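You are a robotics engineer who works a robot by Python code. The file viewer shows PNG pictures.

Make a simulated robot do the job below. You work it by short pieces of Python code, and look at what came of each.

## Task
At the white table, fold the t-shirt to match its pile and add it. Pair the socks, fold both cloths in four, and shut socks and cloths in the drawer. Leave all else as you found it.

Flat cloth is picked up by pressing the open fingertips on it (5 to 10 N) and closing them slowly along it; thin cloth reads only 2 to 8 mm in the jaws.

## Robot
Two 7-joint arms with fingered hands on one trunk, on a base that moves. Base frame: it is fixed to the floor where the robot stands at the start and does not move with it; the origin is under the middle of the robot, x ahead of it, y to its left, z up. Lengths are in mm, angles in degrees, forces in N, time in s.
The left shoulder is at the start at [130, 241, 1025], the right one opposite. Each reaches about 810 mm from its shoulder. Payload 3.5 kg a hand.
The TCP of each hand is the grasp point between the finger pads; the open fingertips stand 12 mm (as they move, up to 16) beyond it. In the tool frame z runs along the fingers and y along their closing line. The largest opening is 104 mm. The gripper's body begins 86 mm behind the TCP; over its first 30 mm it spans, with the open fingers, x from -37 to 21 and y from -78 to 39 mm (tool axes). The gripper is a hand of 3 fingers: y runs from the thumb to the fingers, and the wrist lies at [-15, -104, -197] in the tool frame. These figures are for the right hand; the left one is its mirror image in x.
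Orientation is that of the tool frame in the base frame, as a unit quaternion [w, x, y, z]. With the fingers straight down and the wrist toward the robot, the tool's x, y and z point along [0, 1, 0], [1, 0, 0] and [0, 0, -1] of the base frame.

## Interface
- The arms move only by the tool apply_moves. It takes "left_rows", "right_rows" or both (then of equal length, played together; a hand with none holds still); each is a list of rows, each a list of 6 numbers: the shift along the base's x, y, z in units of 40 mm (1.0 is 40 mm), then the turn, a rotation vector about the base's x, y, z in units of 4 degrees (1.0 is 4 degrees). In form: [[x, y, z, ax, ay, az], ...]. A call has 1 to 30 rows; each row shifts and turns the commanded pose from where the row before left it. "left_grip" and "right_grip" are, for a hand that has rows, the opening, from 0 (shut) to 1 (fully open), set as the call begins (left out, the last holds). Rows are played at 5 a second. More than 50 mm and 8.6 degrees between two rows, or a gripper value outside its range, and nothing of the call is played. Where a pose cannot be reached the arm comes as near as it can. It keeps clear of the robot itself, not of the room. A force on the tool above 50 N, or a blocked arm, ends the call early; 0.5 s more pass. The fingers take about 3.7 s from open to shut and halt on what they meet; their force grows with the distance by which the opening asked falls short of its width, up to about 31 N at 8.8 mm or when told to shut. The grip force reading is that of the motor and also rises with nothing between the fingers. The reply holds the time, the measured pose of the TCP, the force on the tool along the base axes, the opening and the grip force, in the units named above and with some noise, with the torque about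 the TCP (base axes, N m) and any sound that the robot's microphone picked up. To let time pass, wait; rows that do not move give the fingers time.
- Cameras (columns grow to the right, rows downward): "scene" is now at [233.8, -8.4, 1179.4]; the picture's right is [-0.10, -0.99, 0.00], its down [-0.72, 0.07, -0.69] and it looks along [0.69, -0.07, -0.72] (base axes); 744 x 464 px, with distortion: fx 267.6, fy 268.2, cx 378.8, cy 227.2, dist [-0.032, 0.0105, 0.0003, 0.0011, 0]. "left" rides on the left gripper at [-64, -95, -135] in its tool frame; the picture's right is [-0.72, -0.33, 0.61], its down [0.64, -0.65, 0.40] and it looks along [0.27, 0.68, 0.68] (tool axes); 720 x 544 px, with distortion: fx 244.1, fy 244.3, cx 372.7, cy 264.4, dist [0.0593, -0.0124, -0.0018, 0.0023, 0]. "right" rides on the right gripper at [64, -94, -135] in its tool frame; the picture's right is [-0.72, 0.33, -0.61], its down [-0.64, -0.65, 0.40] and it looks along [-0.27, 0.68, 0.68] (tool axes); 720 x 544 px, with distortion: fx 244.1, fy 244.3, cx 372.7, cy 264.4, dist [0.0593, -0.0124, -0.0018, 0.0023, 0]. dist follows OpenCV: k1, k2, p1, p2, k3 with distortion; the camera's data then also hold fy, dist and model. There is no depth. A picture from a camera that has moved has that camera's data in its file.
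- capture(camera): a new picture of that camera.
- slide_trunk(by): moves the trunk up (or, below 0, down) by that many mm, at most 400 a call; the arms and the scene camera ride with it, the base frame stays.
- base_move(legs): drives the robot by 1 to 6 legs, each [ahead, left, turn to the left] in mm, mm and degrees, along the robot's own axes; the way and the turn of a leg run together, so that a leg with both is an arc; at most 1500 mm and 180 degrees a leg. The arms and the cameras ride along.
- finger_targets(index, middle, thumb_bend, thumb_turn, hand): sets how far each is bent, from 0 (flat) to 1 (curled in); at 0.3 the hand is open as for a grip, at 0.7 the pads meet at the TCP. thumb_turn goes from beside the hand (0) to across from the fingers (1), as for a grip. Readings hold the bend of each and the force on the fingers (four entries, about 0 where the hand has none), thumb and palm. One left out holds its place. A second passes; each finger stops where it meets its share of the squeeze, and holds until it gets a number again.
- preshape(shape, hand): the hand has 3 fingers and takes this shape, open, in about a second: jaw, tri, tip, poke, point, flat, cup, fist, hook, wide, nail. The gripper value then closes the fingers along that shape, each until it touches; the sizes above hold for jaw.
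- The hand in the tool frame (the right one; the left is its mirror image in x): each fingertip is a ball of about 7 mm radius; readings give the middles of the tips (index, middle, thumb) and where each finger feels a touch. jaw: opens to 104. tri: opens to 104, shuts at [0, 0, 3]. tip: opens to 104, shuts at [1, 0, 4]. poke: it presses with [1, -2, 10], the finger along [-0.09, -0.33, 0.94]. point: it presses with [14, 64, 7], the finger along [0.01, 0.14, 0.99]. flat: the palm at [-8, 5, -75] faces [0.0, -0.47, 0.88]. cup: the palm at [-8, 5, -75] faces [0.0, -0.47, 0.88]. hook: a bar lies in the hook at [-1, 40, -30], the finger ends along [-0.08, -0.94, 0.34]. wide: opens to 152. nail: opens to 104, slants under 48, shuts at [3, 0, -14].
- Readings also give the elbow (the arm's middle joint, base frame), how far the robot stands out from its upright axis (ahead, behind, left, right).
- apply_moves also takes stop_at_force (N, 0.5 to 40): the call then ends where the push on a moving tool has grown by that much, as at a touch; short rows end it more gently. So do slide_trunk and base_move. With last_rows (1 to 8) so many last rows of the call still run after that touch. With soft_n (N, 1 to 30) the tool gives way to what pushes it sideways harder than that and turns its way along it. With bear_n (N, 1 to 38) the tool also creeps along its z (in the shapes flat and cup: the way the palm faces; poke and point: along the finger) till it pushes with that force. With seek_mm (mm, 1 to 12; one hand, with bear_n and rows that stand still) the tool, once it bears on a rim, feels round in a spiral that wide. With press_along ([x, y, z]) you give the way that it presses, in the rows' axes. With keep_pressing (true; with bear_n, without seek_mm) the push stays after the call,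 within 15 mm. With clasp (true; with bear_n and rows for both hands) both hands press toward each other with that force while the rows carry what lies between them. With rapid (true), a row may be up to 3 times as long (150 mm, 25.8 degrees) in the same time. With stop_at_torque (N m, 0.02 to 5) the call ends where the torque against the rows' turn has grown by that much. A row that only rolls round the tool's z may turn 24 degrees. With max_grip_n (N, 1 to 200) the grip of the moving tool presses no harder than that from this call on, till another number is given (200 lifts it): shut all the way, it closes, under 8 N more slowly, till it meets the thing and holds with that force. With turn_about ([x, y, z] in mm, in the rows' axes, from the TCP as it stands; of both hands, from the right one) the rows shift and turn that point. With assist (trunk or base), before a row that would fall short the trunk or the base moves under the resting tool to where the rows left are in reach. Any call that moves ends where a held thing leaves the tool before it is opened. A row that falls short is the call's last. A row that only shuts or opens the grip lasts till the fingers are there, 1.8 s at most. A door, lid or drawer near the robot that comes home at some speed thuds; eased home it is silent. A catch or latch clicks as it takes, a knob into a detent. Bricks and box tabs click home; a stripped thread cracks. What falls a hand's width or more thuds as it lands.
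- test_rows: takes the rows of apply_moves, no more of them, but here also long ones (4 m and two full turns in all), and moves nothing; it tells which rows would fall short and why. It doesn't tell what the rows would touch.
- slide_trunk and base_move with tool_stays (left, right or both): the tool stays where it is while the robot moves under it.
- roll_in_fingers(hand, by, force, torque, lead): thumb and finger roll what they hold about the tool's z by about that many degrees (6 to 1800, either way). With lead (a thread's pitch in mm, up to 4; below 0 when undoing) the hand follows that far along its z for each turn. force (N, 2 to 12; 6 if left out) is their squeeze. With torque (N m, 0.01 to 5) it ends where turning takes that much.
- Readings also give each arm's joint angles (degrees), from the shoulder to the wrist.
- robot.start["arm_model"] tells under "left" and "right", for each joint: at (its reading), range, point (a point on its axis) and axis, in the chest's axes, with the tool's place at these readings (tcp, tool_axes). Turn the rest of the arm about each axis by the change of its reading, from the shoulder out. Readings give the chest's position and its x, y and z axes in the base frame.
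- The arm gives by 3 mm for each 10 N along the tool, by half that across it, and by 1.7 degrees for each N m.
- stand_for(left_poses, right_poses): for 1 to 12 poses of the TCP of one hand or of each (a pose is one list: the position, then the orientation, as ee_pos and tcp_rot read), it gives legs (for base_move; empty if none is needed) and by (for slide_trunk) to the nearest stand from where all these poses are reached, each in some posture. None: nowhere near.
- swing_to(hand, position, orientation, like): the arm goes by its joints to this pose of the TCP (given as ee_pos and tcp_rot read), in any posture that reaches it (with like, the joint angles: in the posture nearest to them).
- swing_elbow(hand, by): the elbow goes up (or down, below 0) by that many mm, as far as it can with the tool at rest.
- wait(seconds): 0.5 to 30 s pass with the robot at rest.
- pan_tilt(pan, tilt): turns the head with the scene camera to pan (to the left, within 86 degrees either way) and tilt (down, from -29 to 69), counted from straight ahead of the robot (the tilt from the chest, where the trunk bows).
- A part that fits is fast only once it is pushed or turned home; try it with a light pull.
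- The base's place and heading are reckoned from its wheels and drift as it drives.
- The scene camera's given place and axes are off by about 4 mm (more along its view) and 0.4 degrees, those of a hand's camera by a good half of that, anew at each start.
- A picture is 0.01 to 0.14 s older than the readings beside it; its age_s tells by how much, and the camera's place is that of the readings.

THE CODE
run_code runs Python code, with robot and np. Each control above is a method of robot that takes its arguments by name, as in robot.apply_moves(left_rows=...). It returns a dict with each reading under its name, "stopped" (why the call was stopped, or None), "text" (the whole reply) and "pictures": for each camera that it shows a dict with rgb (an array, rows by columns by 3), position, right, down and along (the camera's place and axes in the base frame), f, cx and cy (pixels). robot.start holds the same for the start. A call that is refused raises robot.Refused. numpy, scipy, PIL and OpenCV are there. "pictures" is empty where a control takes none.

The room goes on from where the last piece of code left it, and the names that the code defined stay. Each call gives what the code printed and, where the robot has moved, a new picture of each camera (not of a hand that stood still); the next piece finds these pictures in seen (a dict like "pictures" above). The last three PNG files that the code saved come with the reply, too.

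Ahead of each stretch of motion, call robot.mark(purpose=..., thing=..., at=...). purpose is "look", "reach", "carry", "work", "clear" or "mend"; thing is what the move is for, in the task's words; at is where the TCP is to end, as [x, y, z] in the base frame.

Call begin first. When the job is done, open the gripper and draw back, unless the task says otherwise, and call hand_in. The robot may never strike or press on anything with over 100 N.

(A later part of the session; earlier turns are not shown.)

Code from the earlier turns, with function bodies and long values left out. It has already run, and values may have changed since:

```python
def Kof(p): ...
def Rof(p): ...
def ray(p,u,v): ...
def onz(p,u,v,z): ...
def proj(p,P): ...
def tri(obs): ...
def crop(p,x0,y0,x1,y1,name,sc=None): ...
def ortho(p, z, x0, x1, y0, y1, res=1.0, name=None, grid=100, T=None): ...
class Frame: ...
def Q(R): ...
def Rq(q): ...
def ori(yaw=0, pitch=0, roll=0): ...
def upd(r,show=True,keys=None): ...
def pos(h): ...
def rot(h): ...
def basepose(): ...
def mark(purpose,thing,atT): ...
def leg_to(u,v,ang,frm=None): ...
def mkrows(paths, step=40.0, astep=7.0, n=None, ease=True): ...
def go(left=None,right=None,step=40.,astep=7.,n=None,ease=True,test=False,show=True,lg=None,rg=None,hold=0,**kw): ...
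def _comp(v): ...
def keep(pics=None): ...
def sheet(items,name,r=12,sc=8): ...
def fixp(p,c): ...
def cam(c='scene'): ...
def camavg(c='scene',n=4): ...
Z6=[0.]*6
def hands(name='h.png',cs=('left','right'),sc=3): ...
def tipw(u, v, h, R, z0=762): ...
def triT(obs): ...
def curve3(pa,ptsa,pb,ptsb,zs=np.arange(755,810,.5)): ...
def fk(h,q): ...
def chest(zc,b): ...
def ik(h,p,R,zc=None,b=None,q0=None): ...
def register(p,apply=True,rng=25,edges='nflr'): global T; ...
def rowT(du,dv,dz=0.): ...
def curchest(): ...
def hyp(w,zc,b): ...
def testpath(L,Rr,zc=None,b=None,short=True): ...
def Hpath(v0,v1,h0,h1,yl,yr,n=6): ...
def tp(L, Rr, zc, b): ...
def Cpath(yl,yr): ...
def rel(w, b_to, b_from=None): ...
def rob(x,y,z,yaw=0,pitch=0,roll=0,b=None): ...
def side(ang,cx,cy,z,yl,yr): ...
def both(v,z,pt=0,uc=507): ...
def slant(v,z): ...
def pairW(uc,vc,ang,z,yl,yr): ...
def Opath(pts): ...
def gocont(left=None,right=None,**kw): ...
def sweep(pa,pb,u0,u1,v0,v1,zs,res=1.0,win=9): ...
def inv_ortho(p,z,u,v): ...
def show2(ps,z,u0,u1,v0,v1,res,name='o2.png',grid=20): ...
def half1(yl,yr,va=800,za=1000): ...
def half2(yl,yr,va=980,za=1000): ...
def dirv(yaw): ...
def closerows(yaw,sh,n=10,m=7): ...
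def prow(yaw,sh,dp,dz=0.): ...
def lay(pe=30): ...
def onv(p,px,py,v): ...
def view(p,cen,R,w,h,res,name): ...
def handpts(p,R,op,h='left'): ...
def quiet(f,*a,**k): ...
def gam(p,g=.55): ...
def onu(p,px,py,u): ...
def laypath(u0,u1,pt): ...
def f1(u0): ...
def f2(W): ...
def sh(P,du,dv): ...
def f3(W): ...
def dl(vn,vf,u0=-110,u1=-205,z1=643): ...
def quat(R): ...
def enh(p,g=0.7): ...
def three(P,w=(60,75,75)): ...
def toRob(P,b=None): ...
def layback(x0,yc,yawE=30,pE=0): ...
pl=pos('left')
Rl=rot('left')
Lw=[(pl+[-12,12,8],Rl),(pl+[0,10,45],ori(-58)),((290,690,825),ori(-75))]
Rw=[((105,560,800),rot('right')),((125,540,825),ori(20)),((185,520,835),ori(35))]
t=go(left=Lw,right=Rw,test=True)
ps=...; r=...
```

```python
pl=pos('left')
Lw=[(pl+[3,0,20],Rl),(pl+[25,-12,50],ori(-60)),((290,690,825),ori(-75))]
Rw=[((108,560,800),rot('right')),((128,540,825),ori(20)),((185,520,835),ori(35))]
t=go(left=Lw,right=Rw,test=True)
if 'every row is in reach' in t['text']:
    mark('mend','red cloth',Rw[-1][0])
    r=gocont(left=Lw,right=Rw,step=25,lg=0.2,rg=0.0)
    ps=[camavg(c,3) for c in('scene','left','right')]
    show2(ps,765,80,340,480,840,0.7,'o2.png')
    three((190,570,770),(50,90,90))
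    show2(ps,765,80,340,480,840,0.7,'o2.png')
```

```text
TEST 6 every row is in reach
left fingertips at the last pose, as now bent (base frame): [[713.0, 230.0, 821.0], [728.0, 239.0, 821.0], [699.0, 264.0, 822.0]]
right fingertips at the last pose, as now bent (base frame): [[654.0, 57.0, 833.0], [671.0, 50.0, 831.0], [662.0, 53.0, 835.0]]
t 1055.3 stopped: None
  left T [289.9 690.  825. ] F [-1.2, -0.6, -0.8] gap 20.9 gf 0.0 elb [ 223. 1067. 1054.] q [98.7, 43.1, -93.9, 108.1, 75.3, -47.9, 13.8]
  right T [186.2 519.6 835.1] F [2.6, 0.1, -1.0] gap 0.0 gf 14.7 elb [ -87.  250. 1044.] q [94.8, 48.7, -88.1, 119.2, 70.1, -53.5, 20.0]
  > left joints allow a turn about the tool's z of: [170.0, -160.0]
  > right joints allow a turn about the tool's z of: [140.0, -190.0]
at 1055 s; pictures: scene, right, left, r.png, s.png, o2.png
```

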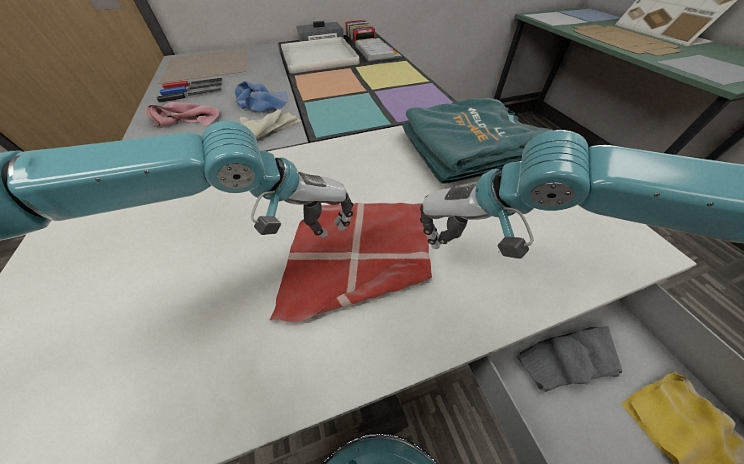

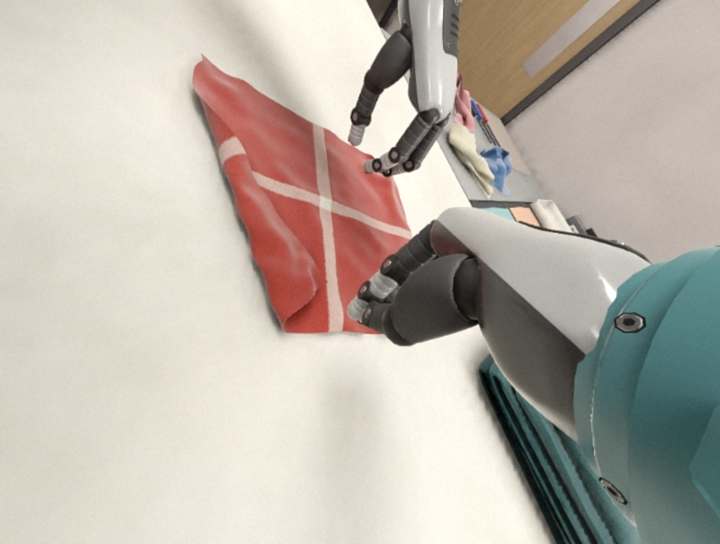

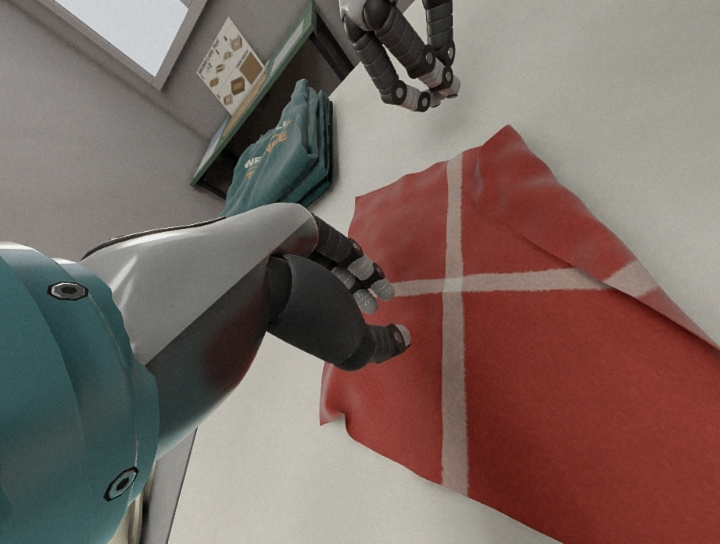

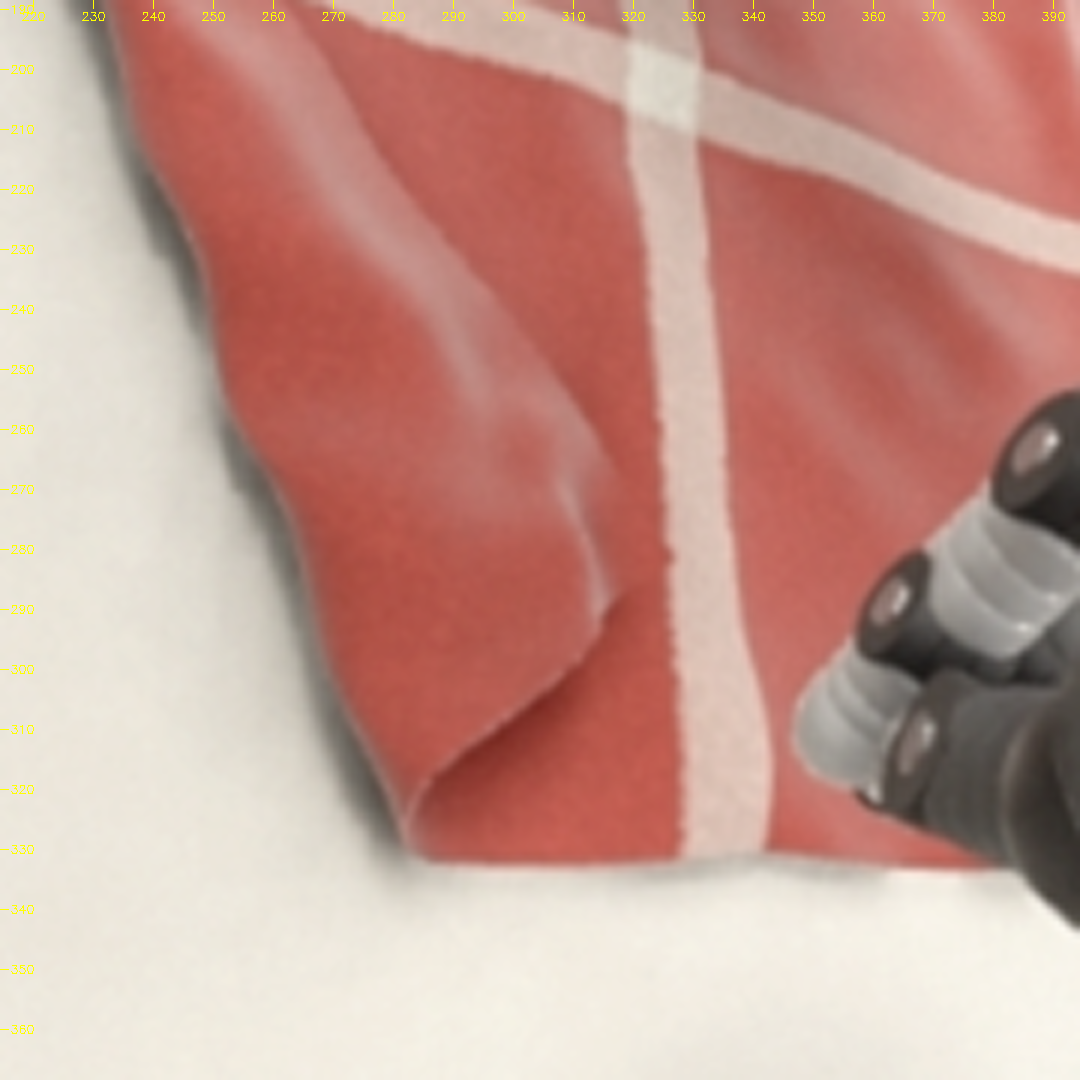

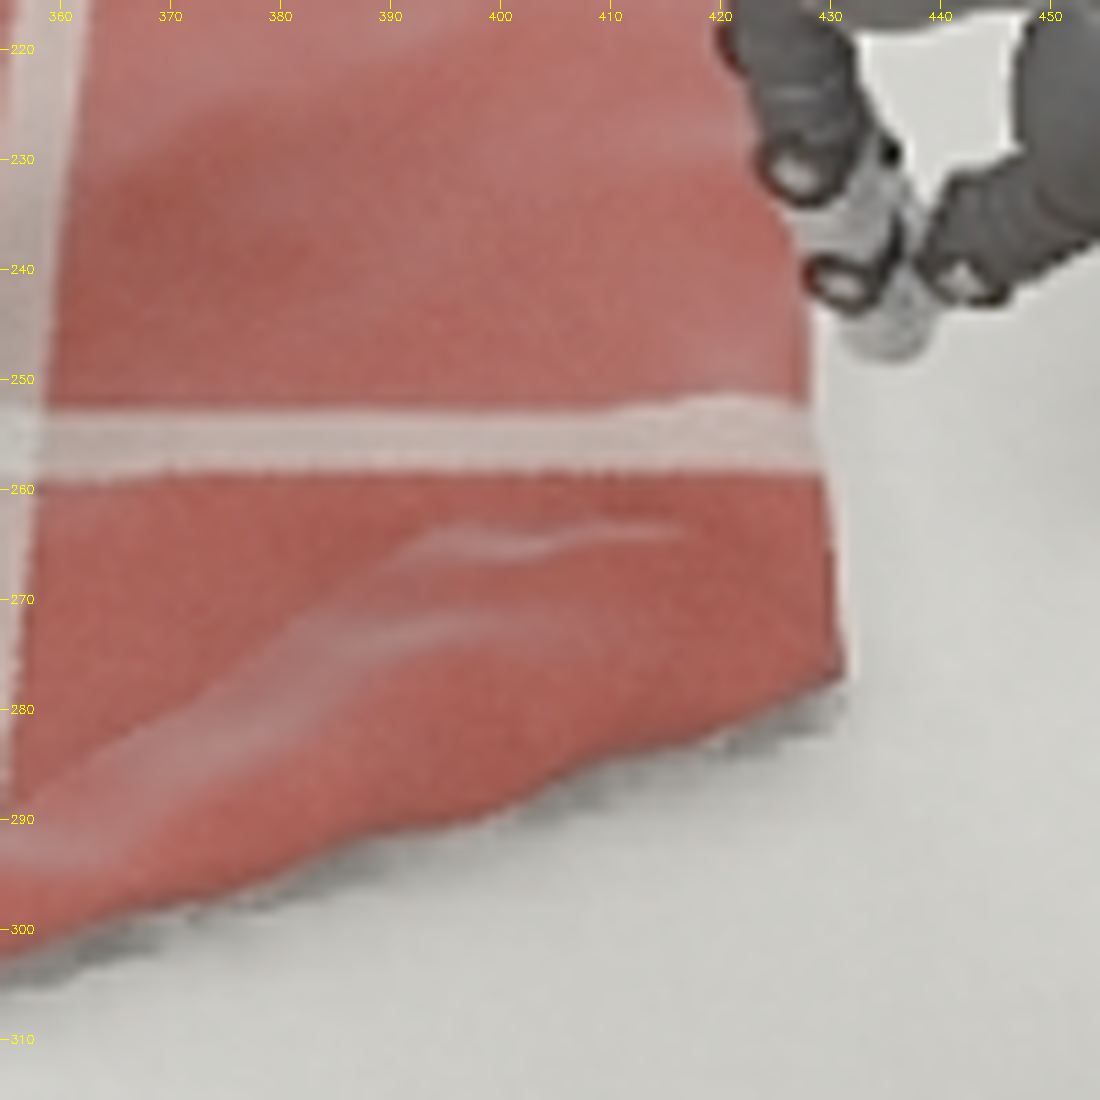

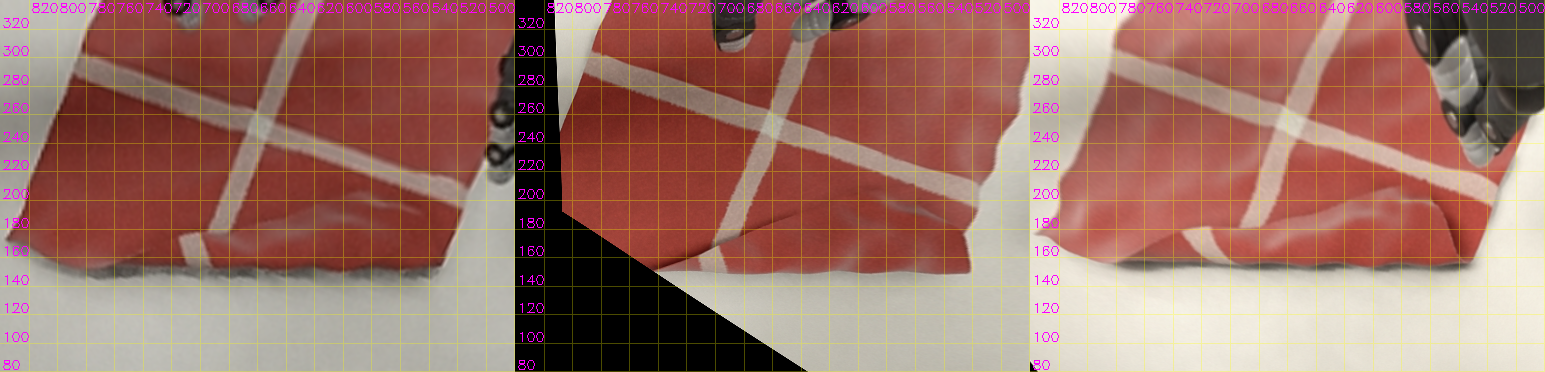

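```python
Lw=[((325,655,800),ori(-80)),((330,648,777),ori(-80))]
Rw=[((222,570,805),ori(42)),((228,584,777),ori(45))]
S=[((200,584,775),ori(45)),((150,586,775),ori(45)),((110,588,775.5),ori(45,-4)),((78,590,777),ori(45,-8))]
t=go(left=Lw,right=Rw,test=True); t2=go(right=Rw+S,test=True)
if 'every row is in reach' in t['text'] and 'every row is in reach' in t2['text']:
    mark('mend','red cloth',S[-1][0])
    r=go(left=Lw,right=Rw,step=25,show=False)
    r=robot.apply_moves(left_rows=[Z6]*4,bear_n=5,keep_pressing=True); upd(r)
    r=go(right=S,step=14)
    ps=[camavg(c,3) for c in('scene','left','right')]
    three((130,590,770),(60,90,90))
    show2(ps,765,40,340,480,840,0.7,'o2.png')
```

```text
TEST 4 every row is in reach
left fingertips at the last pose, as now bent (base frame): [[762.0, 202.0, 773.0], [778.0, 208.0, 773.0], [751.0, 236.0, 774.0]]
right fingertips at the last pose, as now bent (base frame): [[675.0, 129.0, 775.0], [693.0, 125.0, 773.0], [683.0, 127.0, 777.0]]
TEST 8 every row is in reach
right fingertips at the last pose, as now bent (base frame): [[529.0, 91.0, 775.0], [547.0, 86.0, 772.0], [538.0, 88.0, 777.0]]
t 1057.9 stopped: None
  left T [329.9 647.4 772.4] F [-0.9, 0.7, 6.5] gap 20.9 gf 0.1 elb [ 232. 1012. 1024.] q [92.8, 32.0, -94.1, 87.1, 84.6, -42.3, -6.2]
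  right T [227.2 584.5 776.6] F [1.8, -0.7, -1.2] gap 0.0 gf 14.7 elb [ -26.  298. 1012.] q [89.7, 33.3, -91.8, 104.1, 69.9, -47.0, 10.0]
  > left_mean force: [-1.43, -0.47, 1.17]
  > left_still pressing with: 5
  > left_touch: [-, -, [-3.8, -22.2, 12.4]]
  > right_mean force: [1.9, -0.61, -1.16]
  > left joints allow a turn about the tool's z of: [70.0, -170.0]
t 1060.8 stopped: None
  left T [330.  647.1 772.3] F [-1.4, 0.4, 4.5] gap 21.6 gf 0.0 elb [ 232. 1011. 1024.] q [92.8, 31.8, -94.1, 86.9, 84.7, -42.5, -6.2]
  right T [ 77.7 589.4 777. ] F [2.8, -0.3, -1.7] gap 0.0 gf 14.6 elb [ -71.  266. 1007.] q [87.1, 43.6, -94.3, 135.5, 54.5, -62.3, 32.5]
  > left_still pressing with: 5
  > left_touch: [-, -, [-3.2, -22.1, 12.2]]
  > right joints allow a turn about the tool's z of: [120.0, -210.0]
at 1061 s; pictures: scene, right, left, r.png, s.png, o2.png
```

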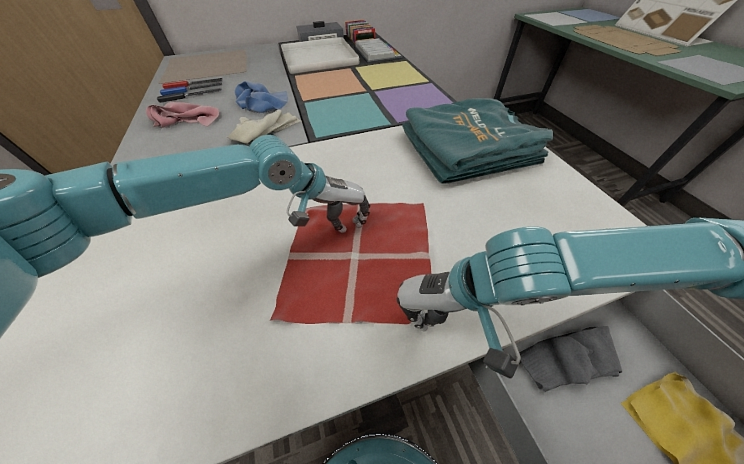

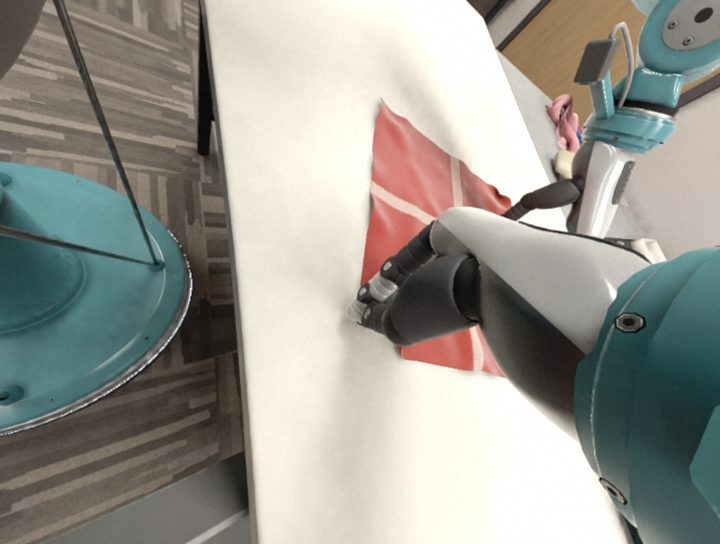

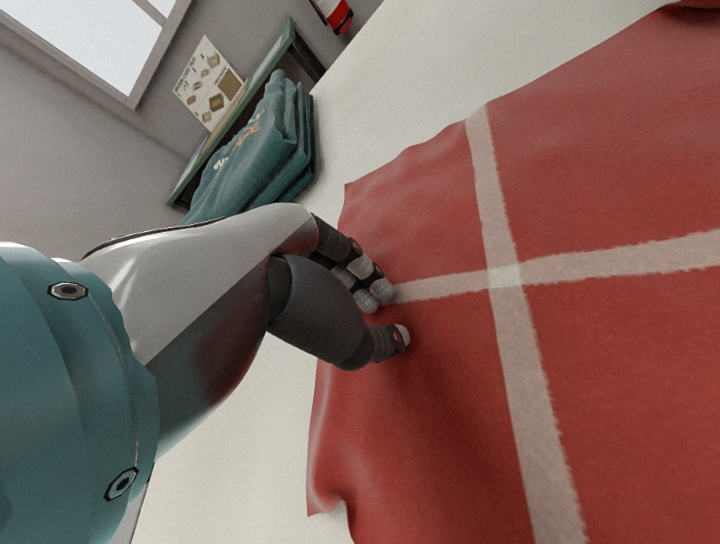

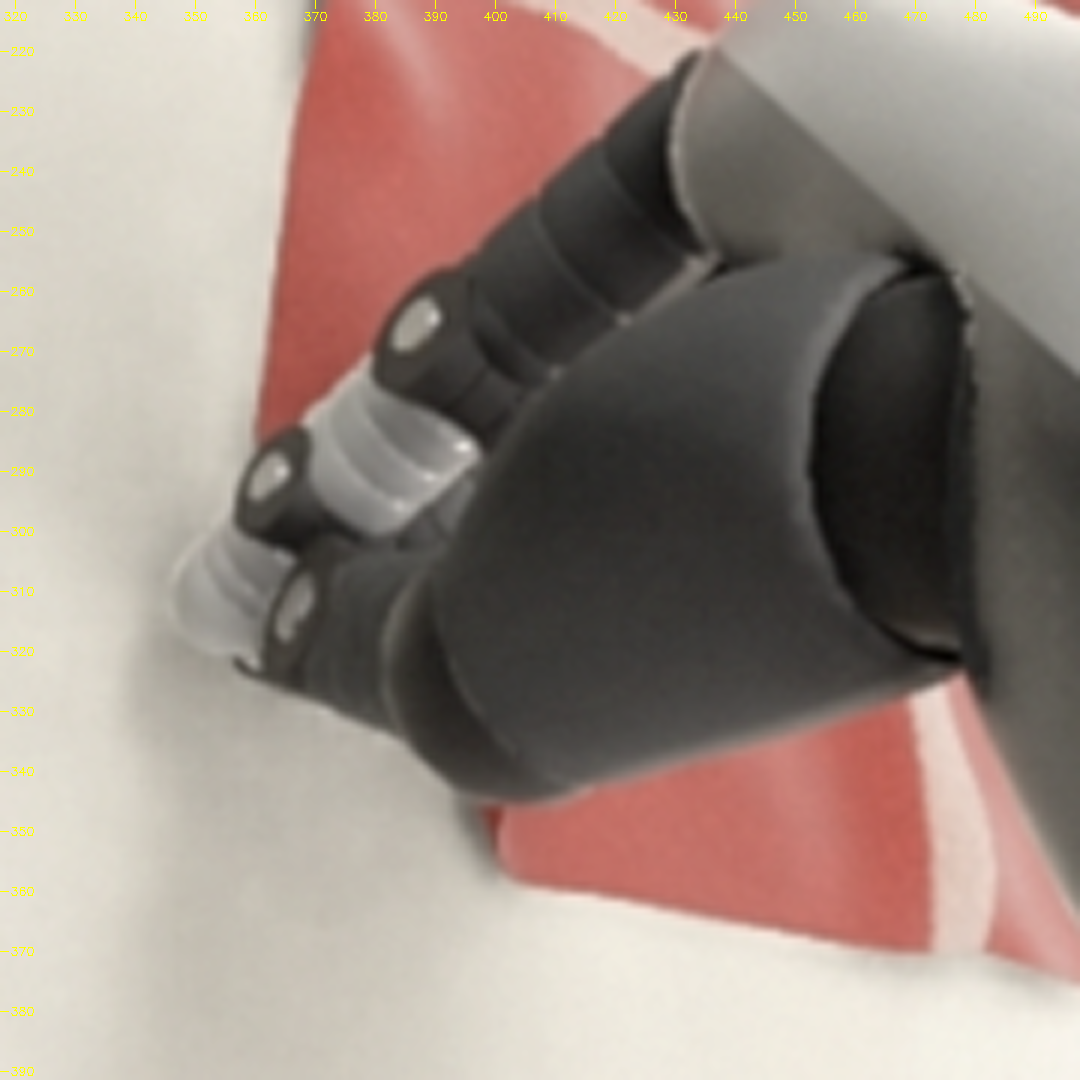

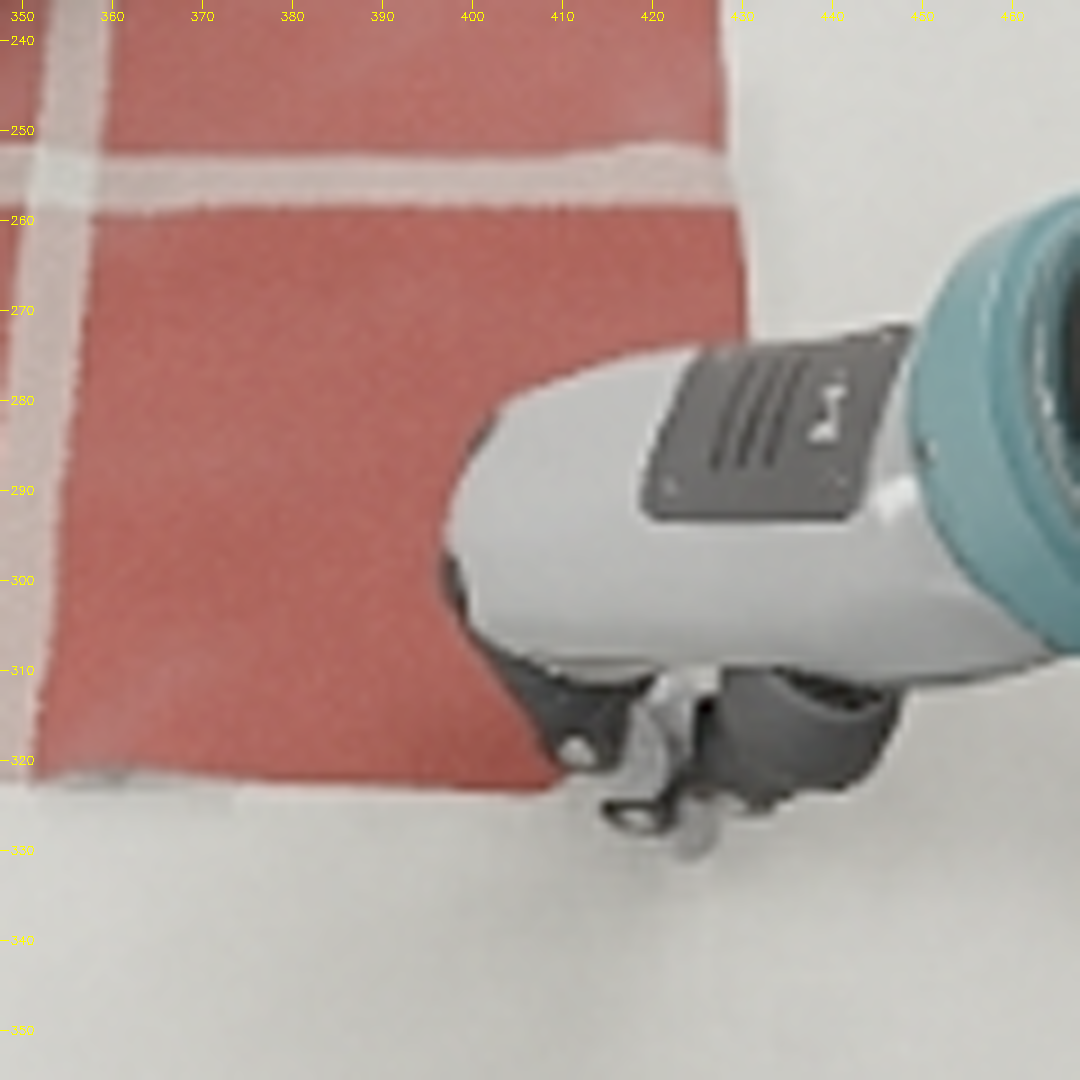

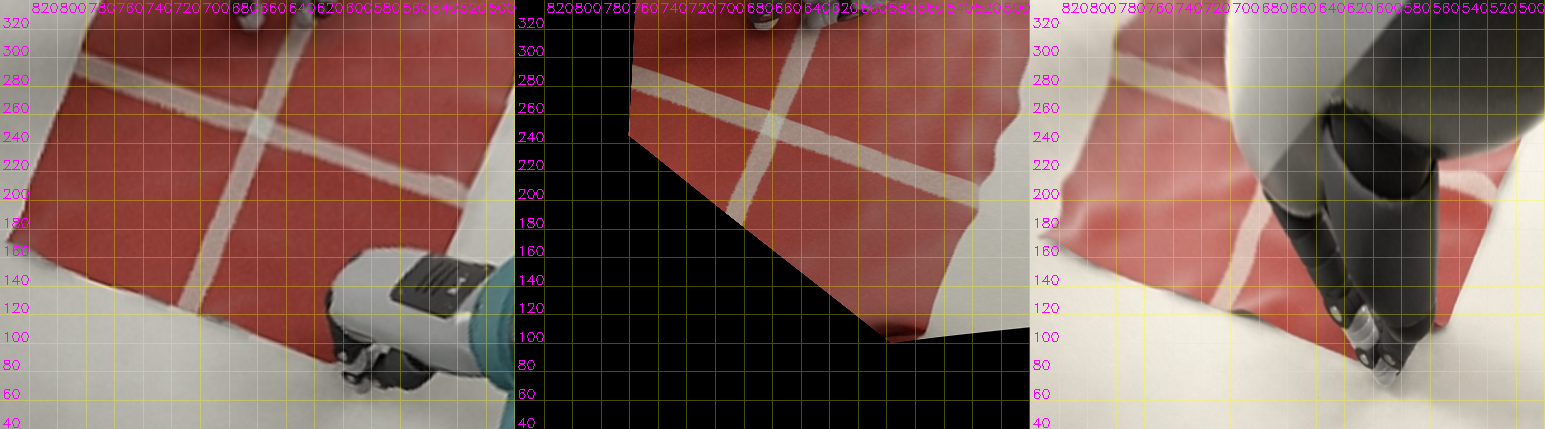

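```python
r=go(right=[((76,590,795),ori(45,-8)),((95,580,818),ori(42,-5)),((150,556,815),ori(35))],step=22)
ps=[camavg(c,3) for c in('scene','left','right')]
three((100,575,770),(45,90,70))
show2(ps,765,30,230,500,700,0.4,'o2.png')
```

```text
t 1065.2 stopped: None
  left T [329.5 647.4 772.4] F [-1.7, -0.9, 5.3] gap 21.2 gf 0.1 elb [ 232. 1012. 1023.] q [92.7, 32.1, -93.8, 87.0, 85.1, -42.4, -7.0]
  right T [150.2 555.9 815. ] F [1.7, 0.3, -0.6] gap 0.0 gf 15.0 elb [ -84.  254. 1024.] q [90.0, 47.5, -88.4, 128.0, 58.5, -56.5, 31.7]
  > left_still pressing with: 5
  > left_touch: [-, -, [-3.5, -21.4, 11.3]]
  > right joints allow a turn about the tool's z of: [130.0, -200.0]
at 1065 s; pictures: scene, right, r.png, s.png, o2.png
```

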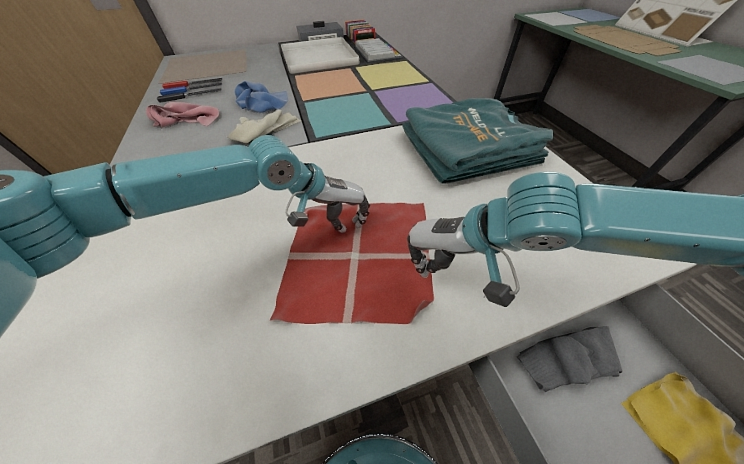

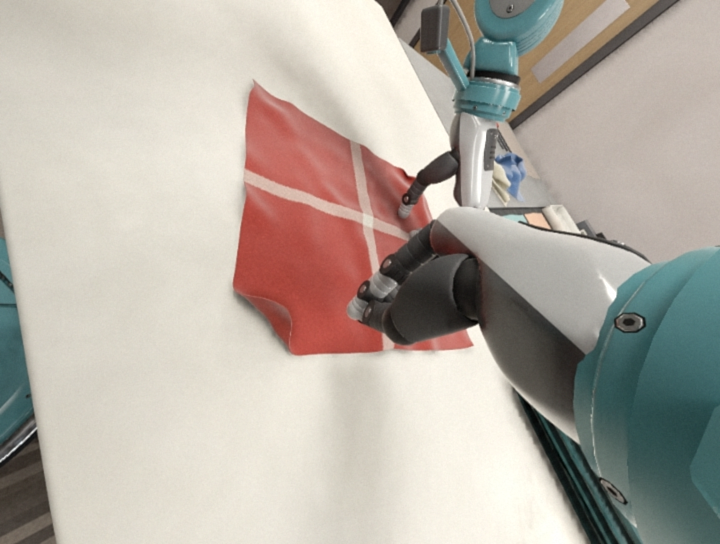

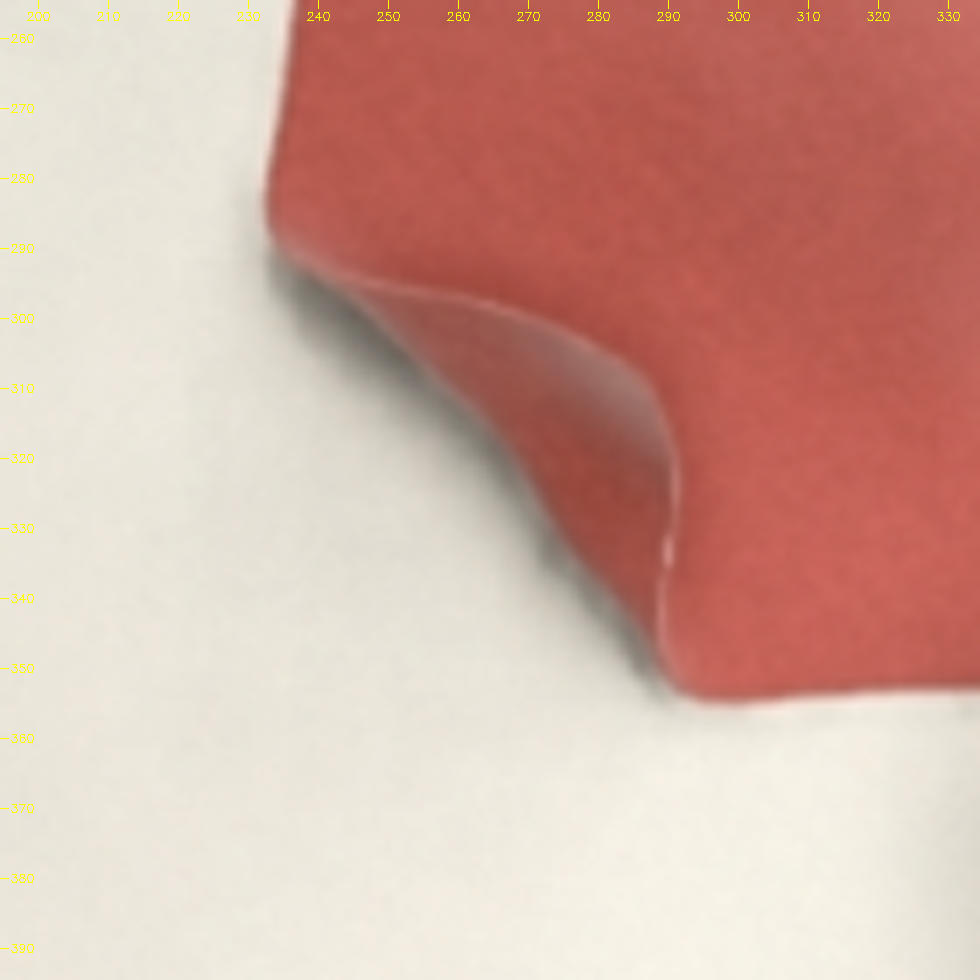

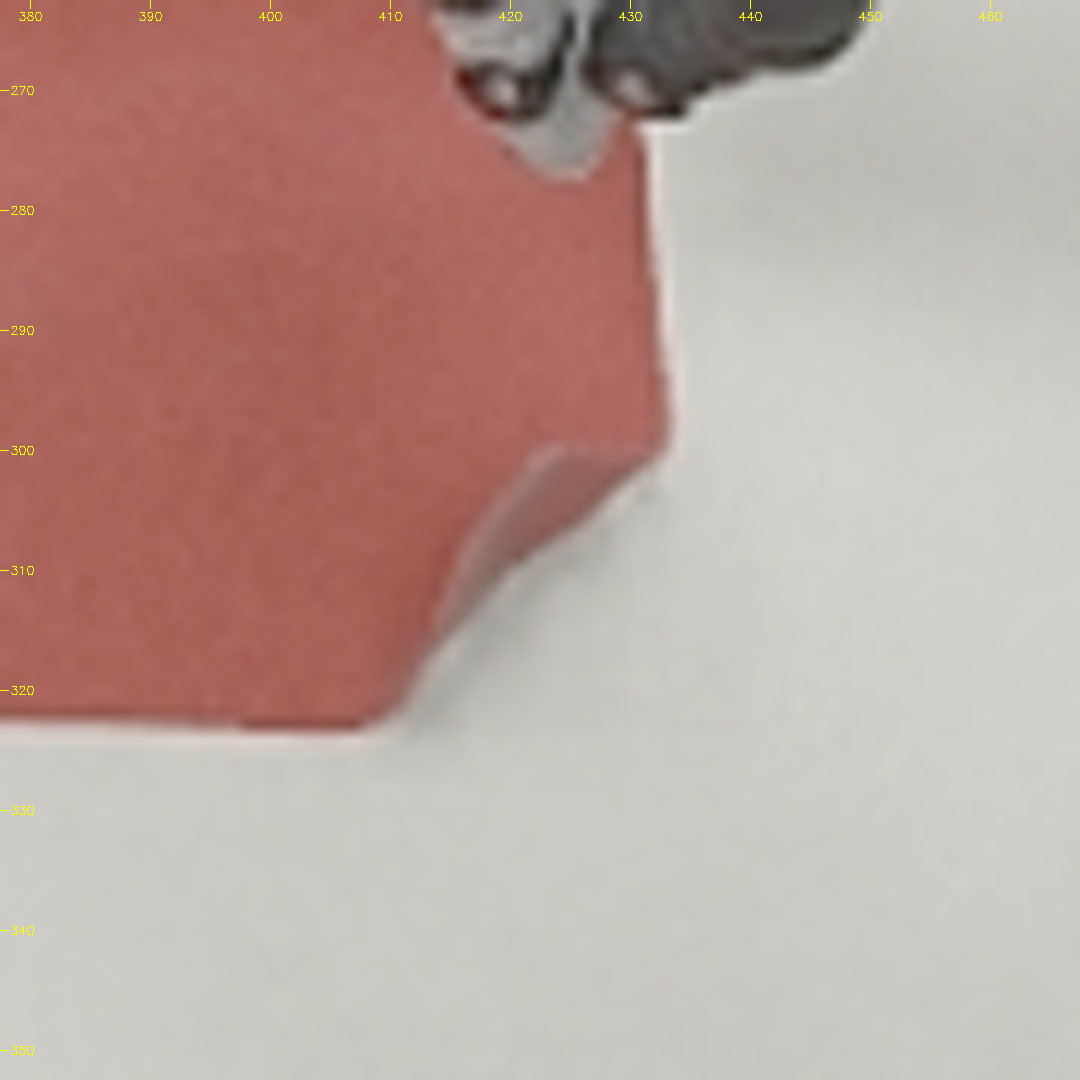

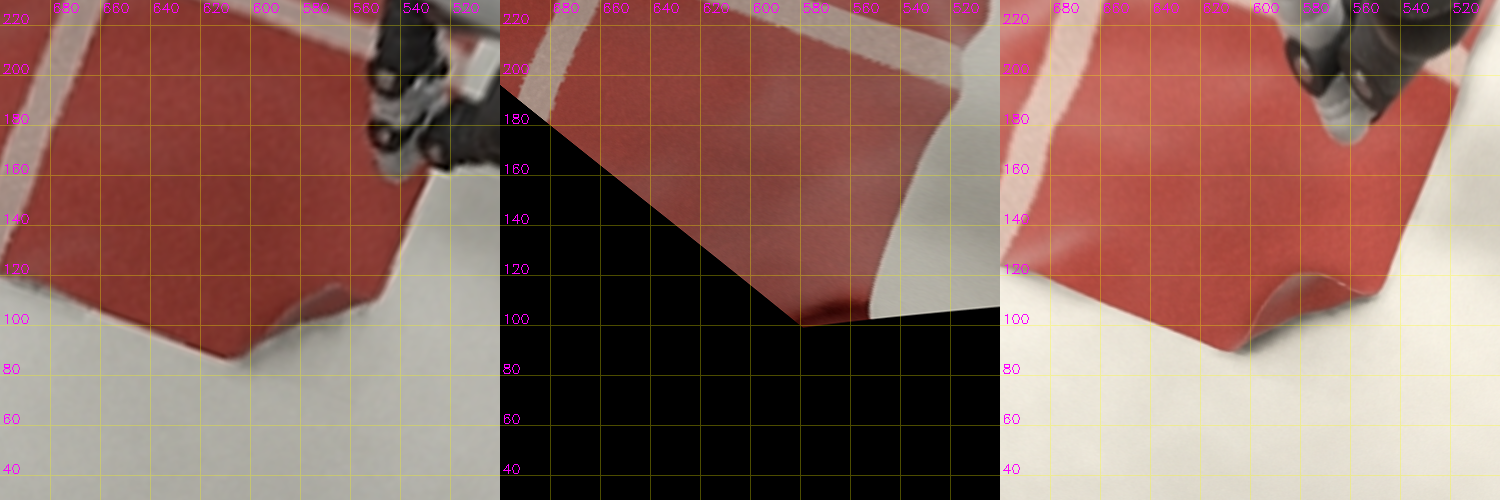

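```python
A=[((138,590,795),ori(48,-3)),((134,592,776),ori(50,-4))]
S=[((112,583,774.3),ori(52,-6)),((92,574,774),ori(54,-9)),((76,567,774),ori(56,-11))]
t=go(right=A+S,test=True)
if 'every row is in reach' in t['text']:
    mark('mend','red cloth',S[-1][0])
    r=go(right=A,step=20,show=False)
    r=go(right=S,step=10,show=False)
    r=robot.apply_moves(right_rows=[Z6]*4,bear_n=4); upd(r)
    ps=[camavg(c,3) for c in('scene','left','right')]
    three((85,572,770),(45,90,70))
```

```text
TEST 5 every row is in reach
right fingertips at the last pose, as now bent (base frame): [[534.0, 67.0, 773.0], [554.0, 67.0, 770.0], [544.0, 68.0, 774.0]]
t 1069.8 stopped: None
  left T [329.8 647.3 772.9] F [-2.4, -0.8, 6.7] gap 18.7 gf 0.1 elb [ 232. 1011. 1024.] q [92.6, 31.9, -93.8, 86.7, 85.1, -42.6, -7.1]
  right T [ 76.  567.3 774. ] F [3.5, 0.1, 3.5] gap 0.0 gf 15.2 elb [ -76.  259. 1023.] q [90.9, 45.6, -96.6, 131.6, 66.0, -58.9, 14.0]
  > left_mean force: [-1.74, -1.12, 5.49]
  > left_still pressing with: 5
  > left_touch: [-, -, [-3.6, -21.7, 14.0]]
  > right_mean force: [3.7, 0.06, 3.59]
  > right joints allow a turn about the tool's z of: [130.0, -200.0]
at 1070 s; pictures: scene, right, l.png, r.png, s.png
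```

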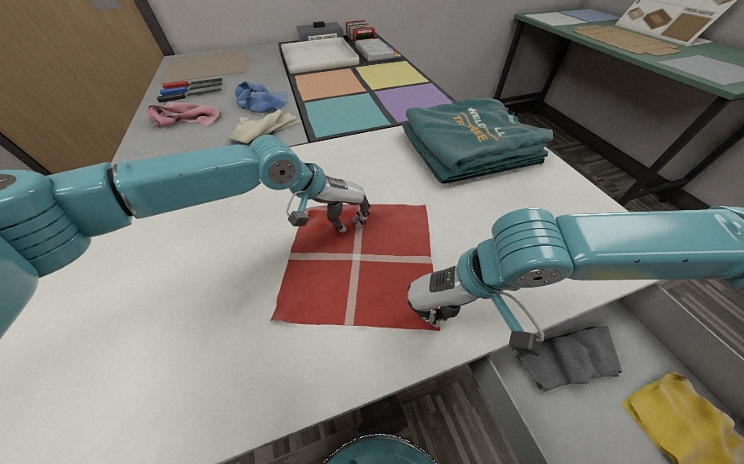

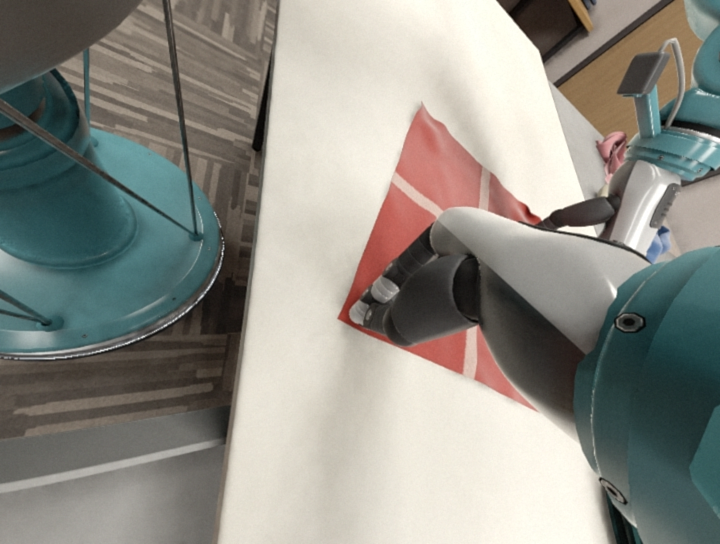

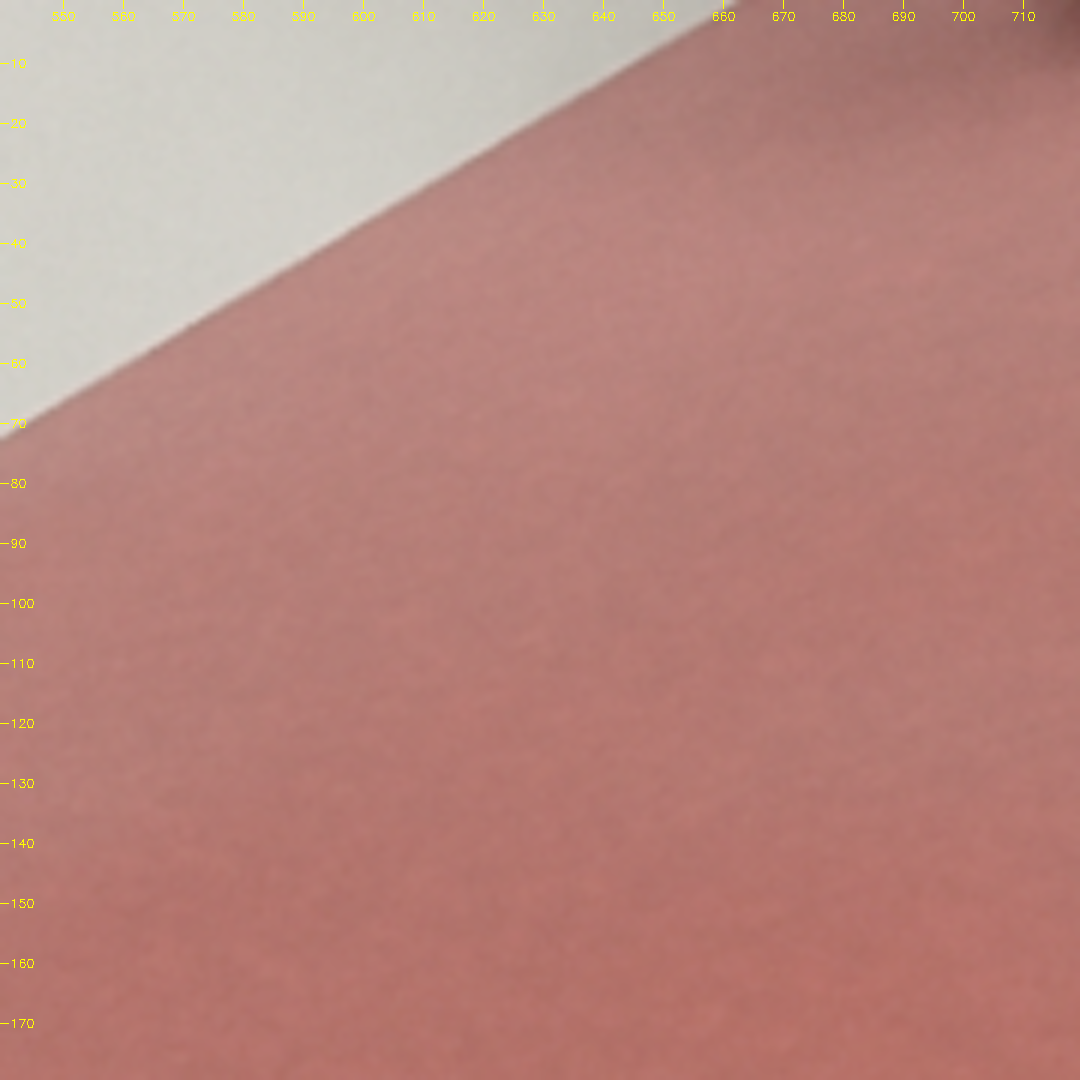

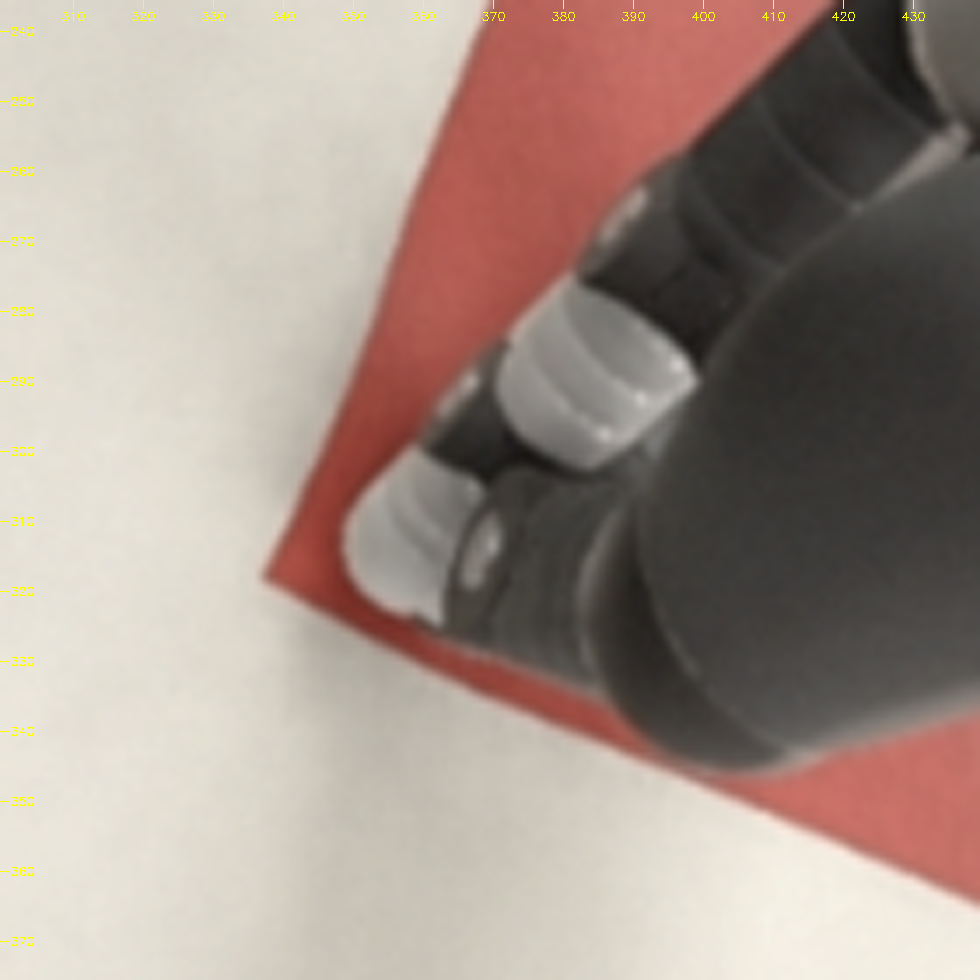

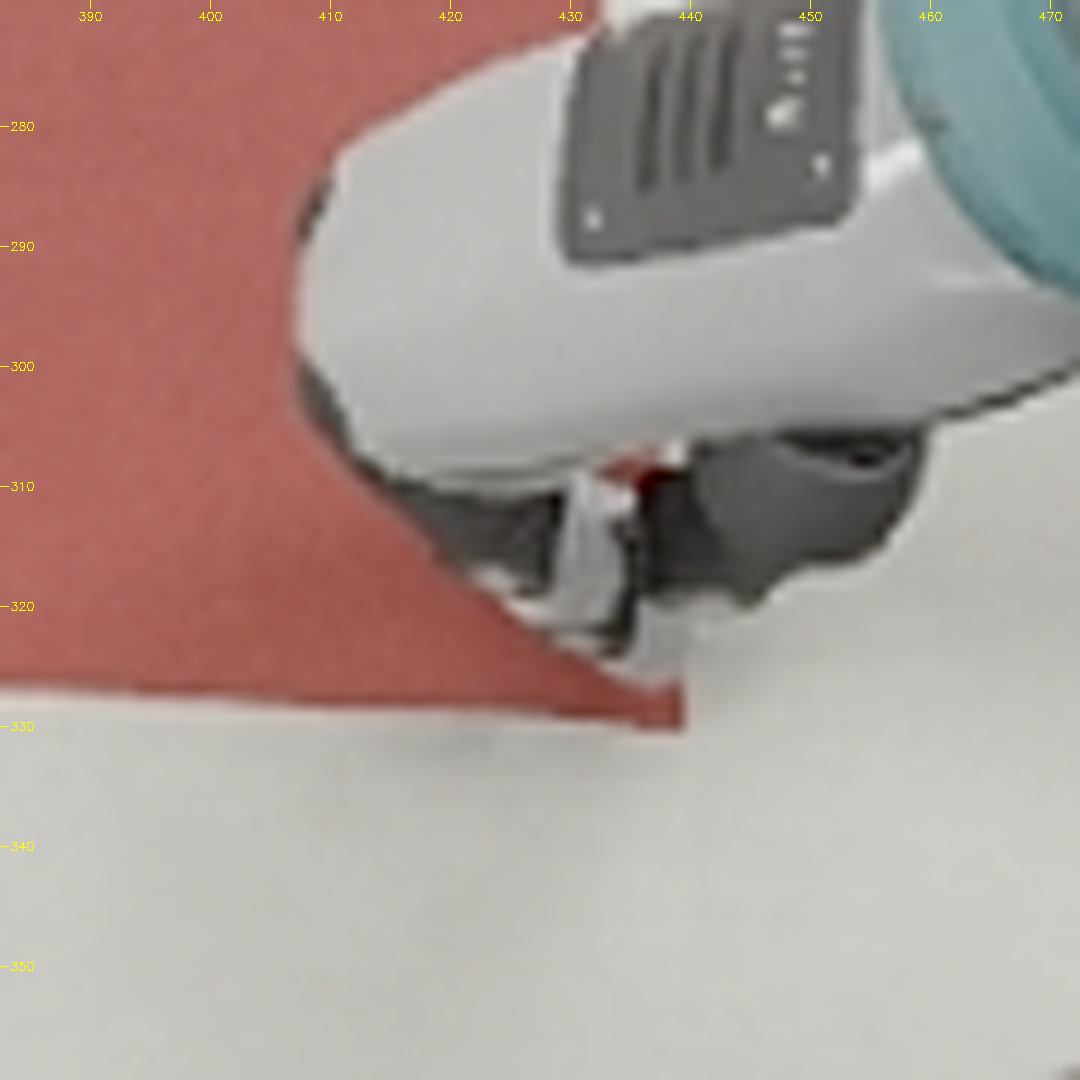

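```python
r=robot.apply_moves(right_rows=[Z6]*3,bear_n=6,keep_pressing=True); upd(r,False)
pl=pos('left')
A=[(pl+[0,0,14],ori(-80)),((352,700,800),ori(-55)),((372,730,788),ori(-35)),((373,732,775),ori(-33))]
t=go(left=A+[((425,745,774),ori(-33))],test=True)
if 'every row is in reach' in t['text']:
    mark('mend','red cloth',(425,745,774))
    r=go(left=A[:3],step=22,lg=0.05)
    ps=[camavg(c,3) for c in('scene','left','right')]
    three((400,735,770),(45,80,40))
    show2(ps,765,330,470,660,800,0.3,'o2.png')
```

```text
TEST 11 every row is in reach
left fingertips at the last pose, as now bent (base frame): [[837.0, 330.0, 766.0], [841.0, 347.0, 766.0], [804.0, 346.0, 767.0]]
t 1075.8 stopped: None
  left T [371.2 731.3 784.5] F [-0.4, 0.3, -0.3] gap 6.5 gf 0.0 elb [ 219. 1068. 1031.] q [93.0, 43.1, -93.6, 102.4, 49.3, -56.7, 56.4]
  right T [ 76.5 567.5 773.7] F [2.8, -0.4, 6.3] gap 0.0 gf 14.9 elb [ -76.  259. 1023.] q [90.8, 45.6, -96.6, 131.6, 65.9, -58.9, 14.1]
  > right_still pressing with: 6
  > left joints allow a turn about the tool's z of: [110.0, -140.0]
at 1076 s; pictures: scene, left, r.png, s.png, o2.png
```

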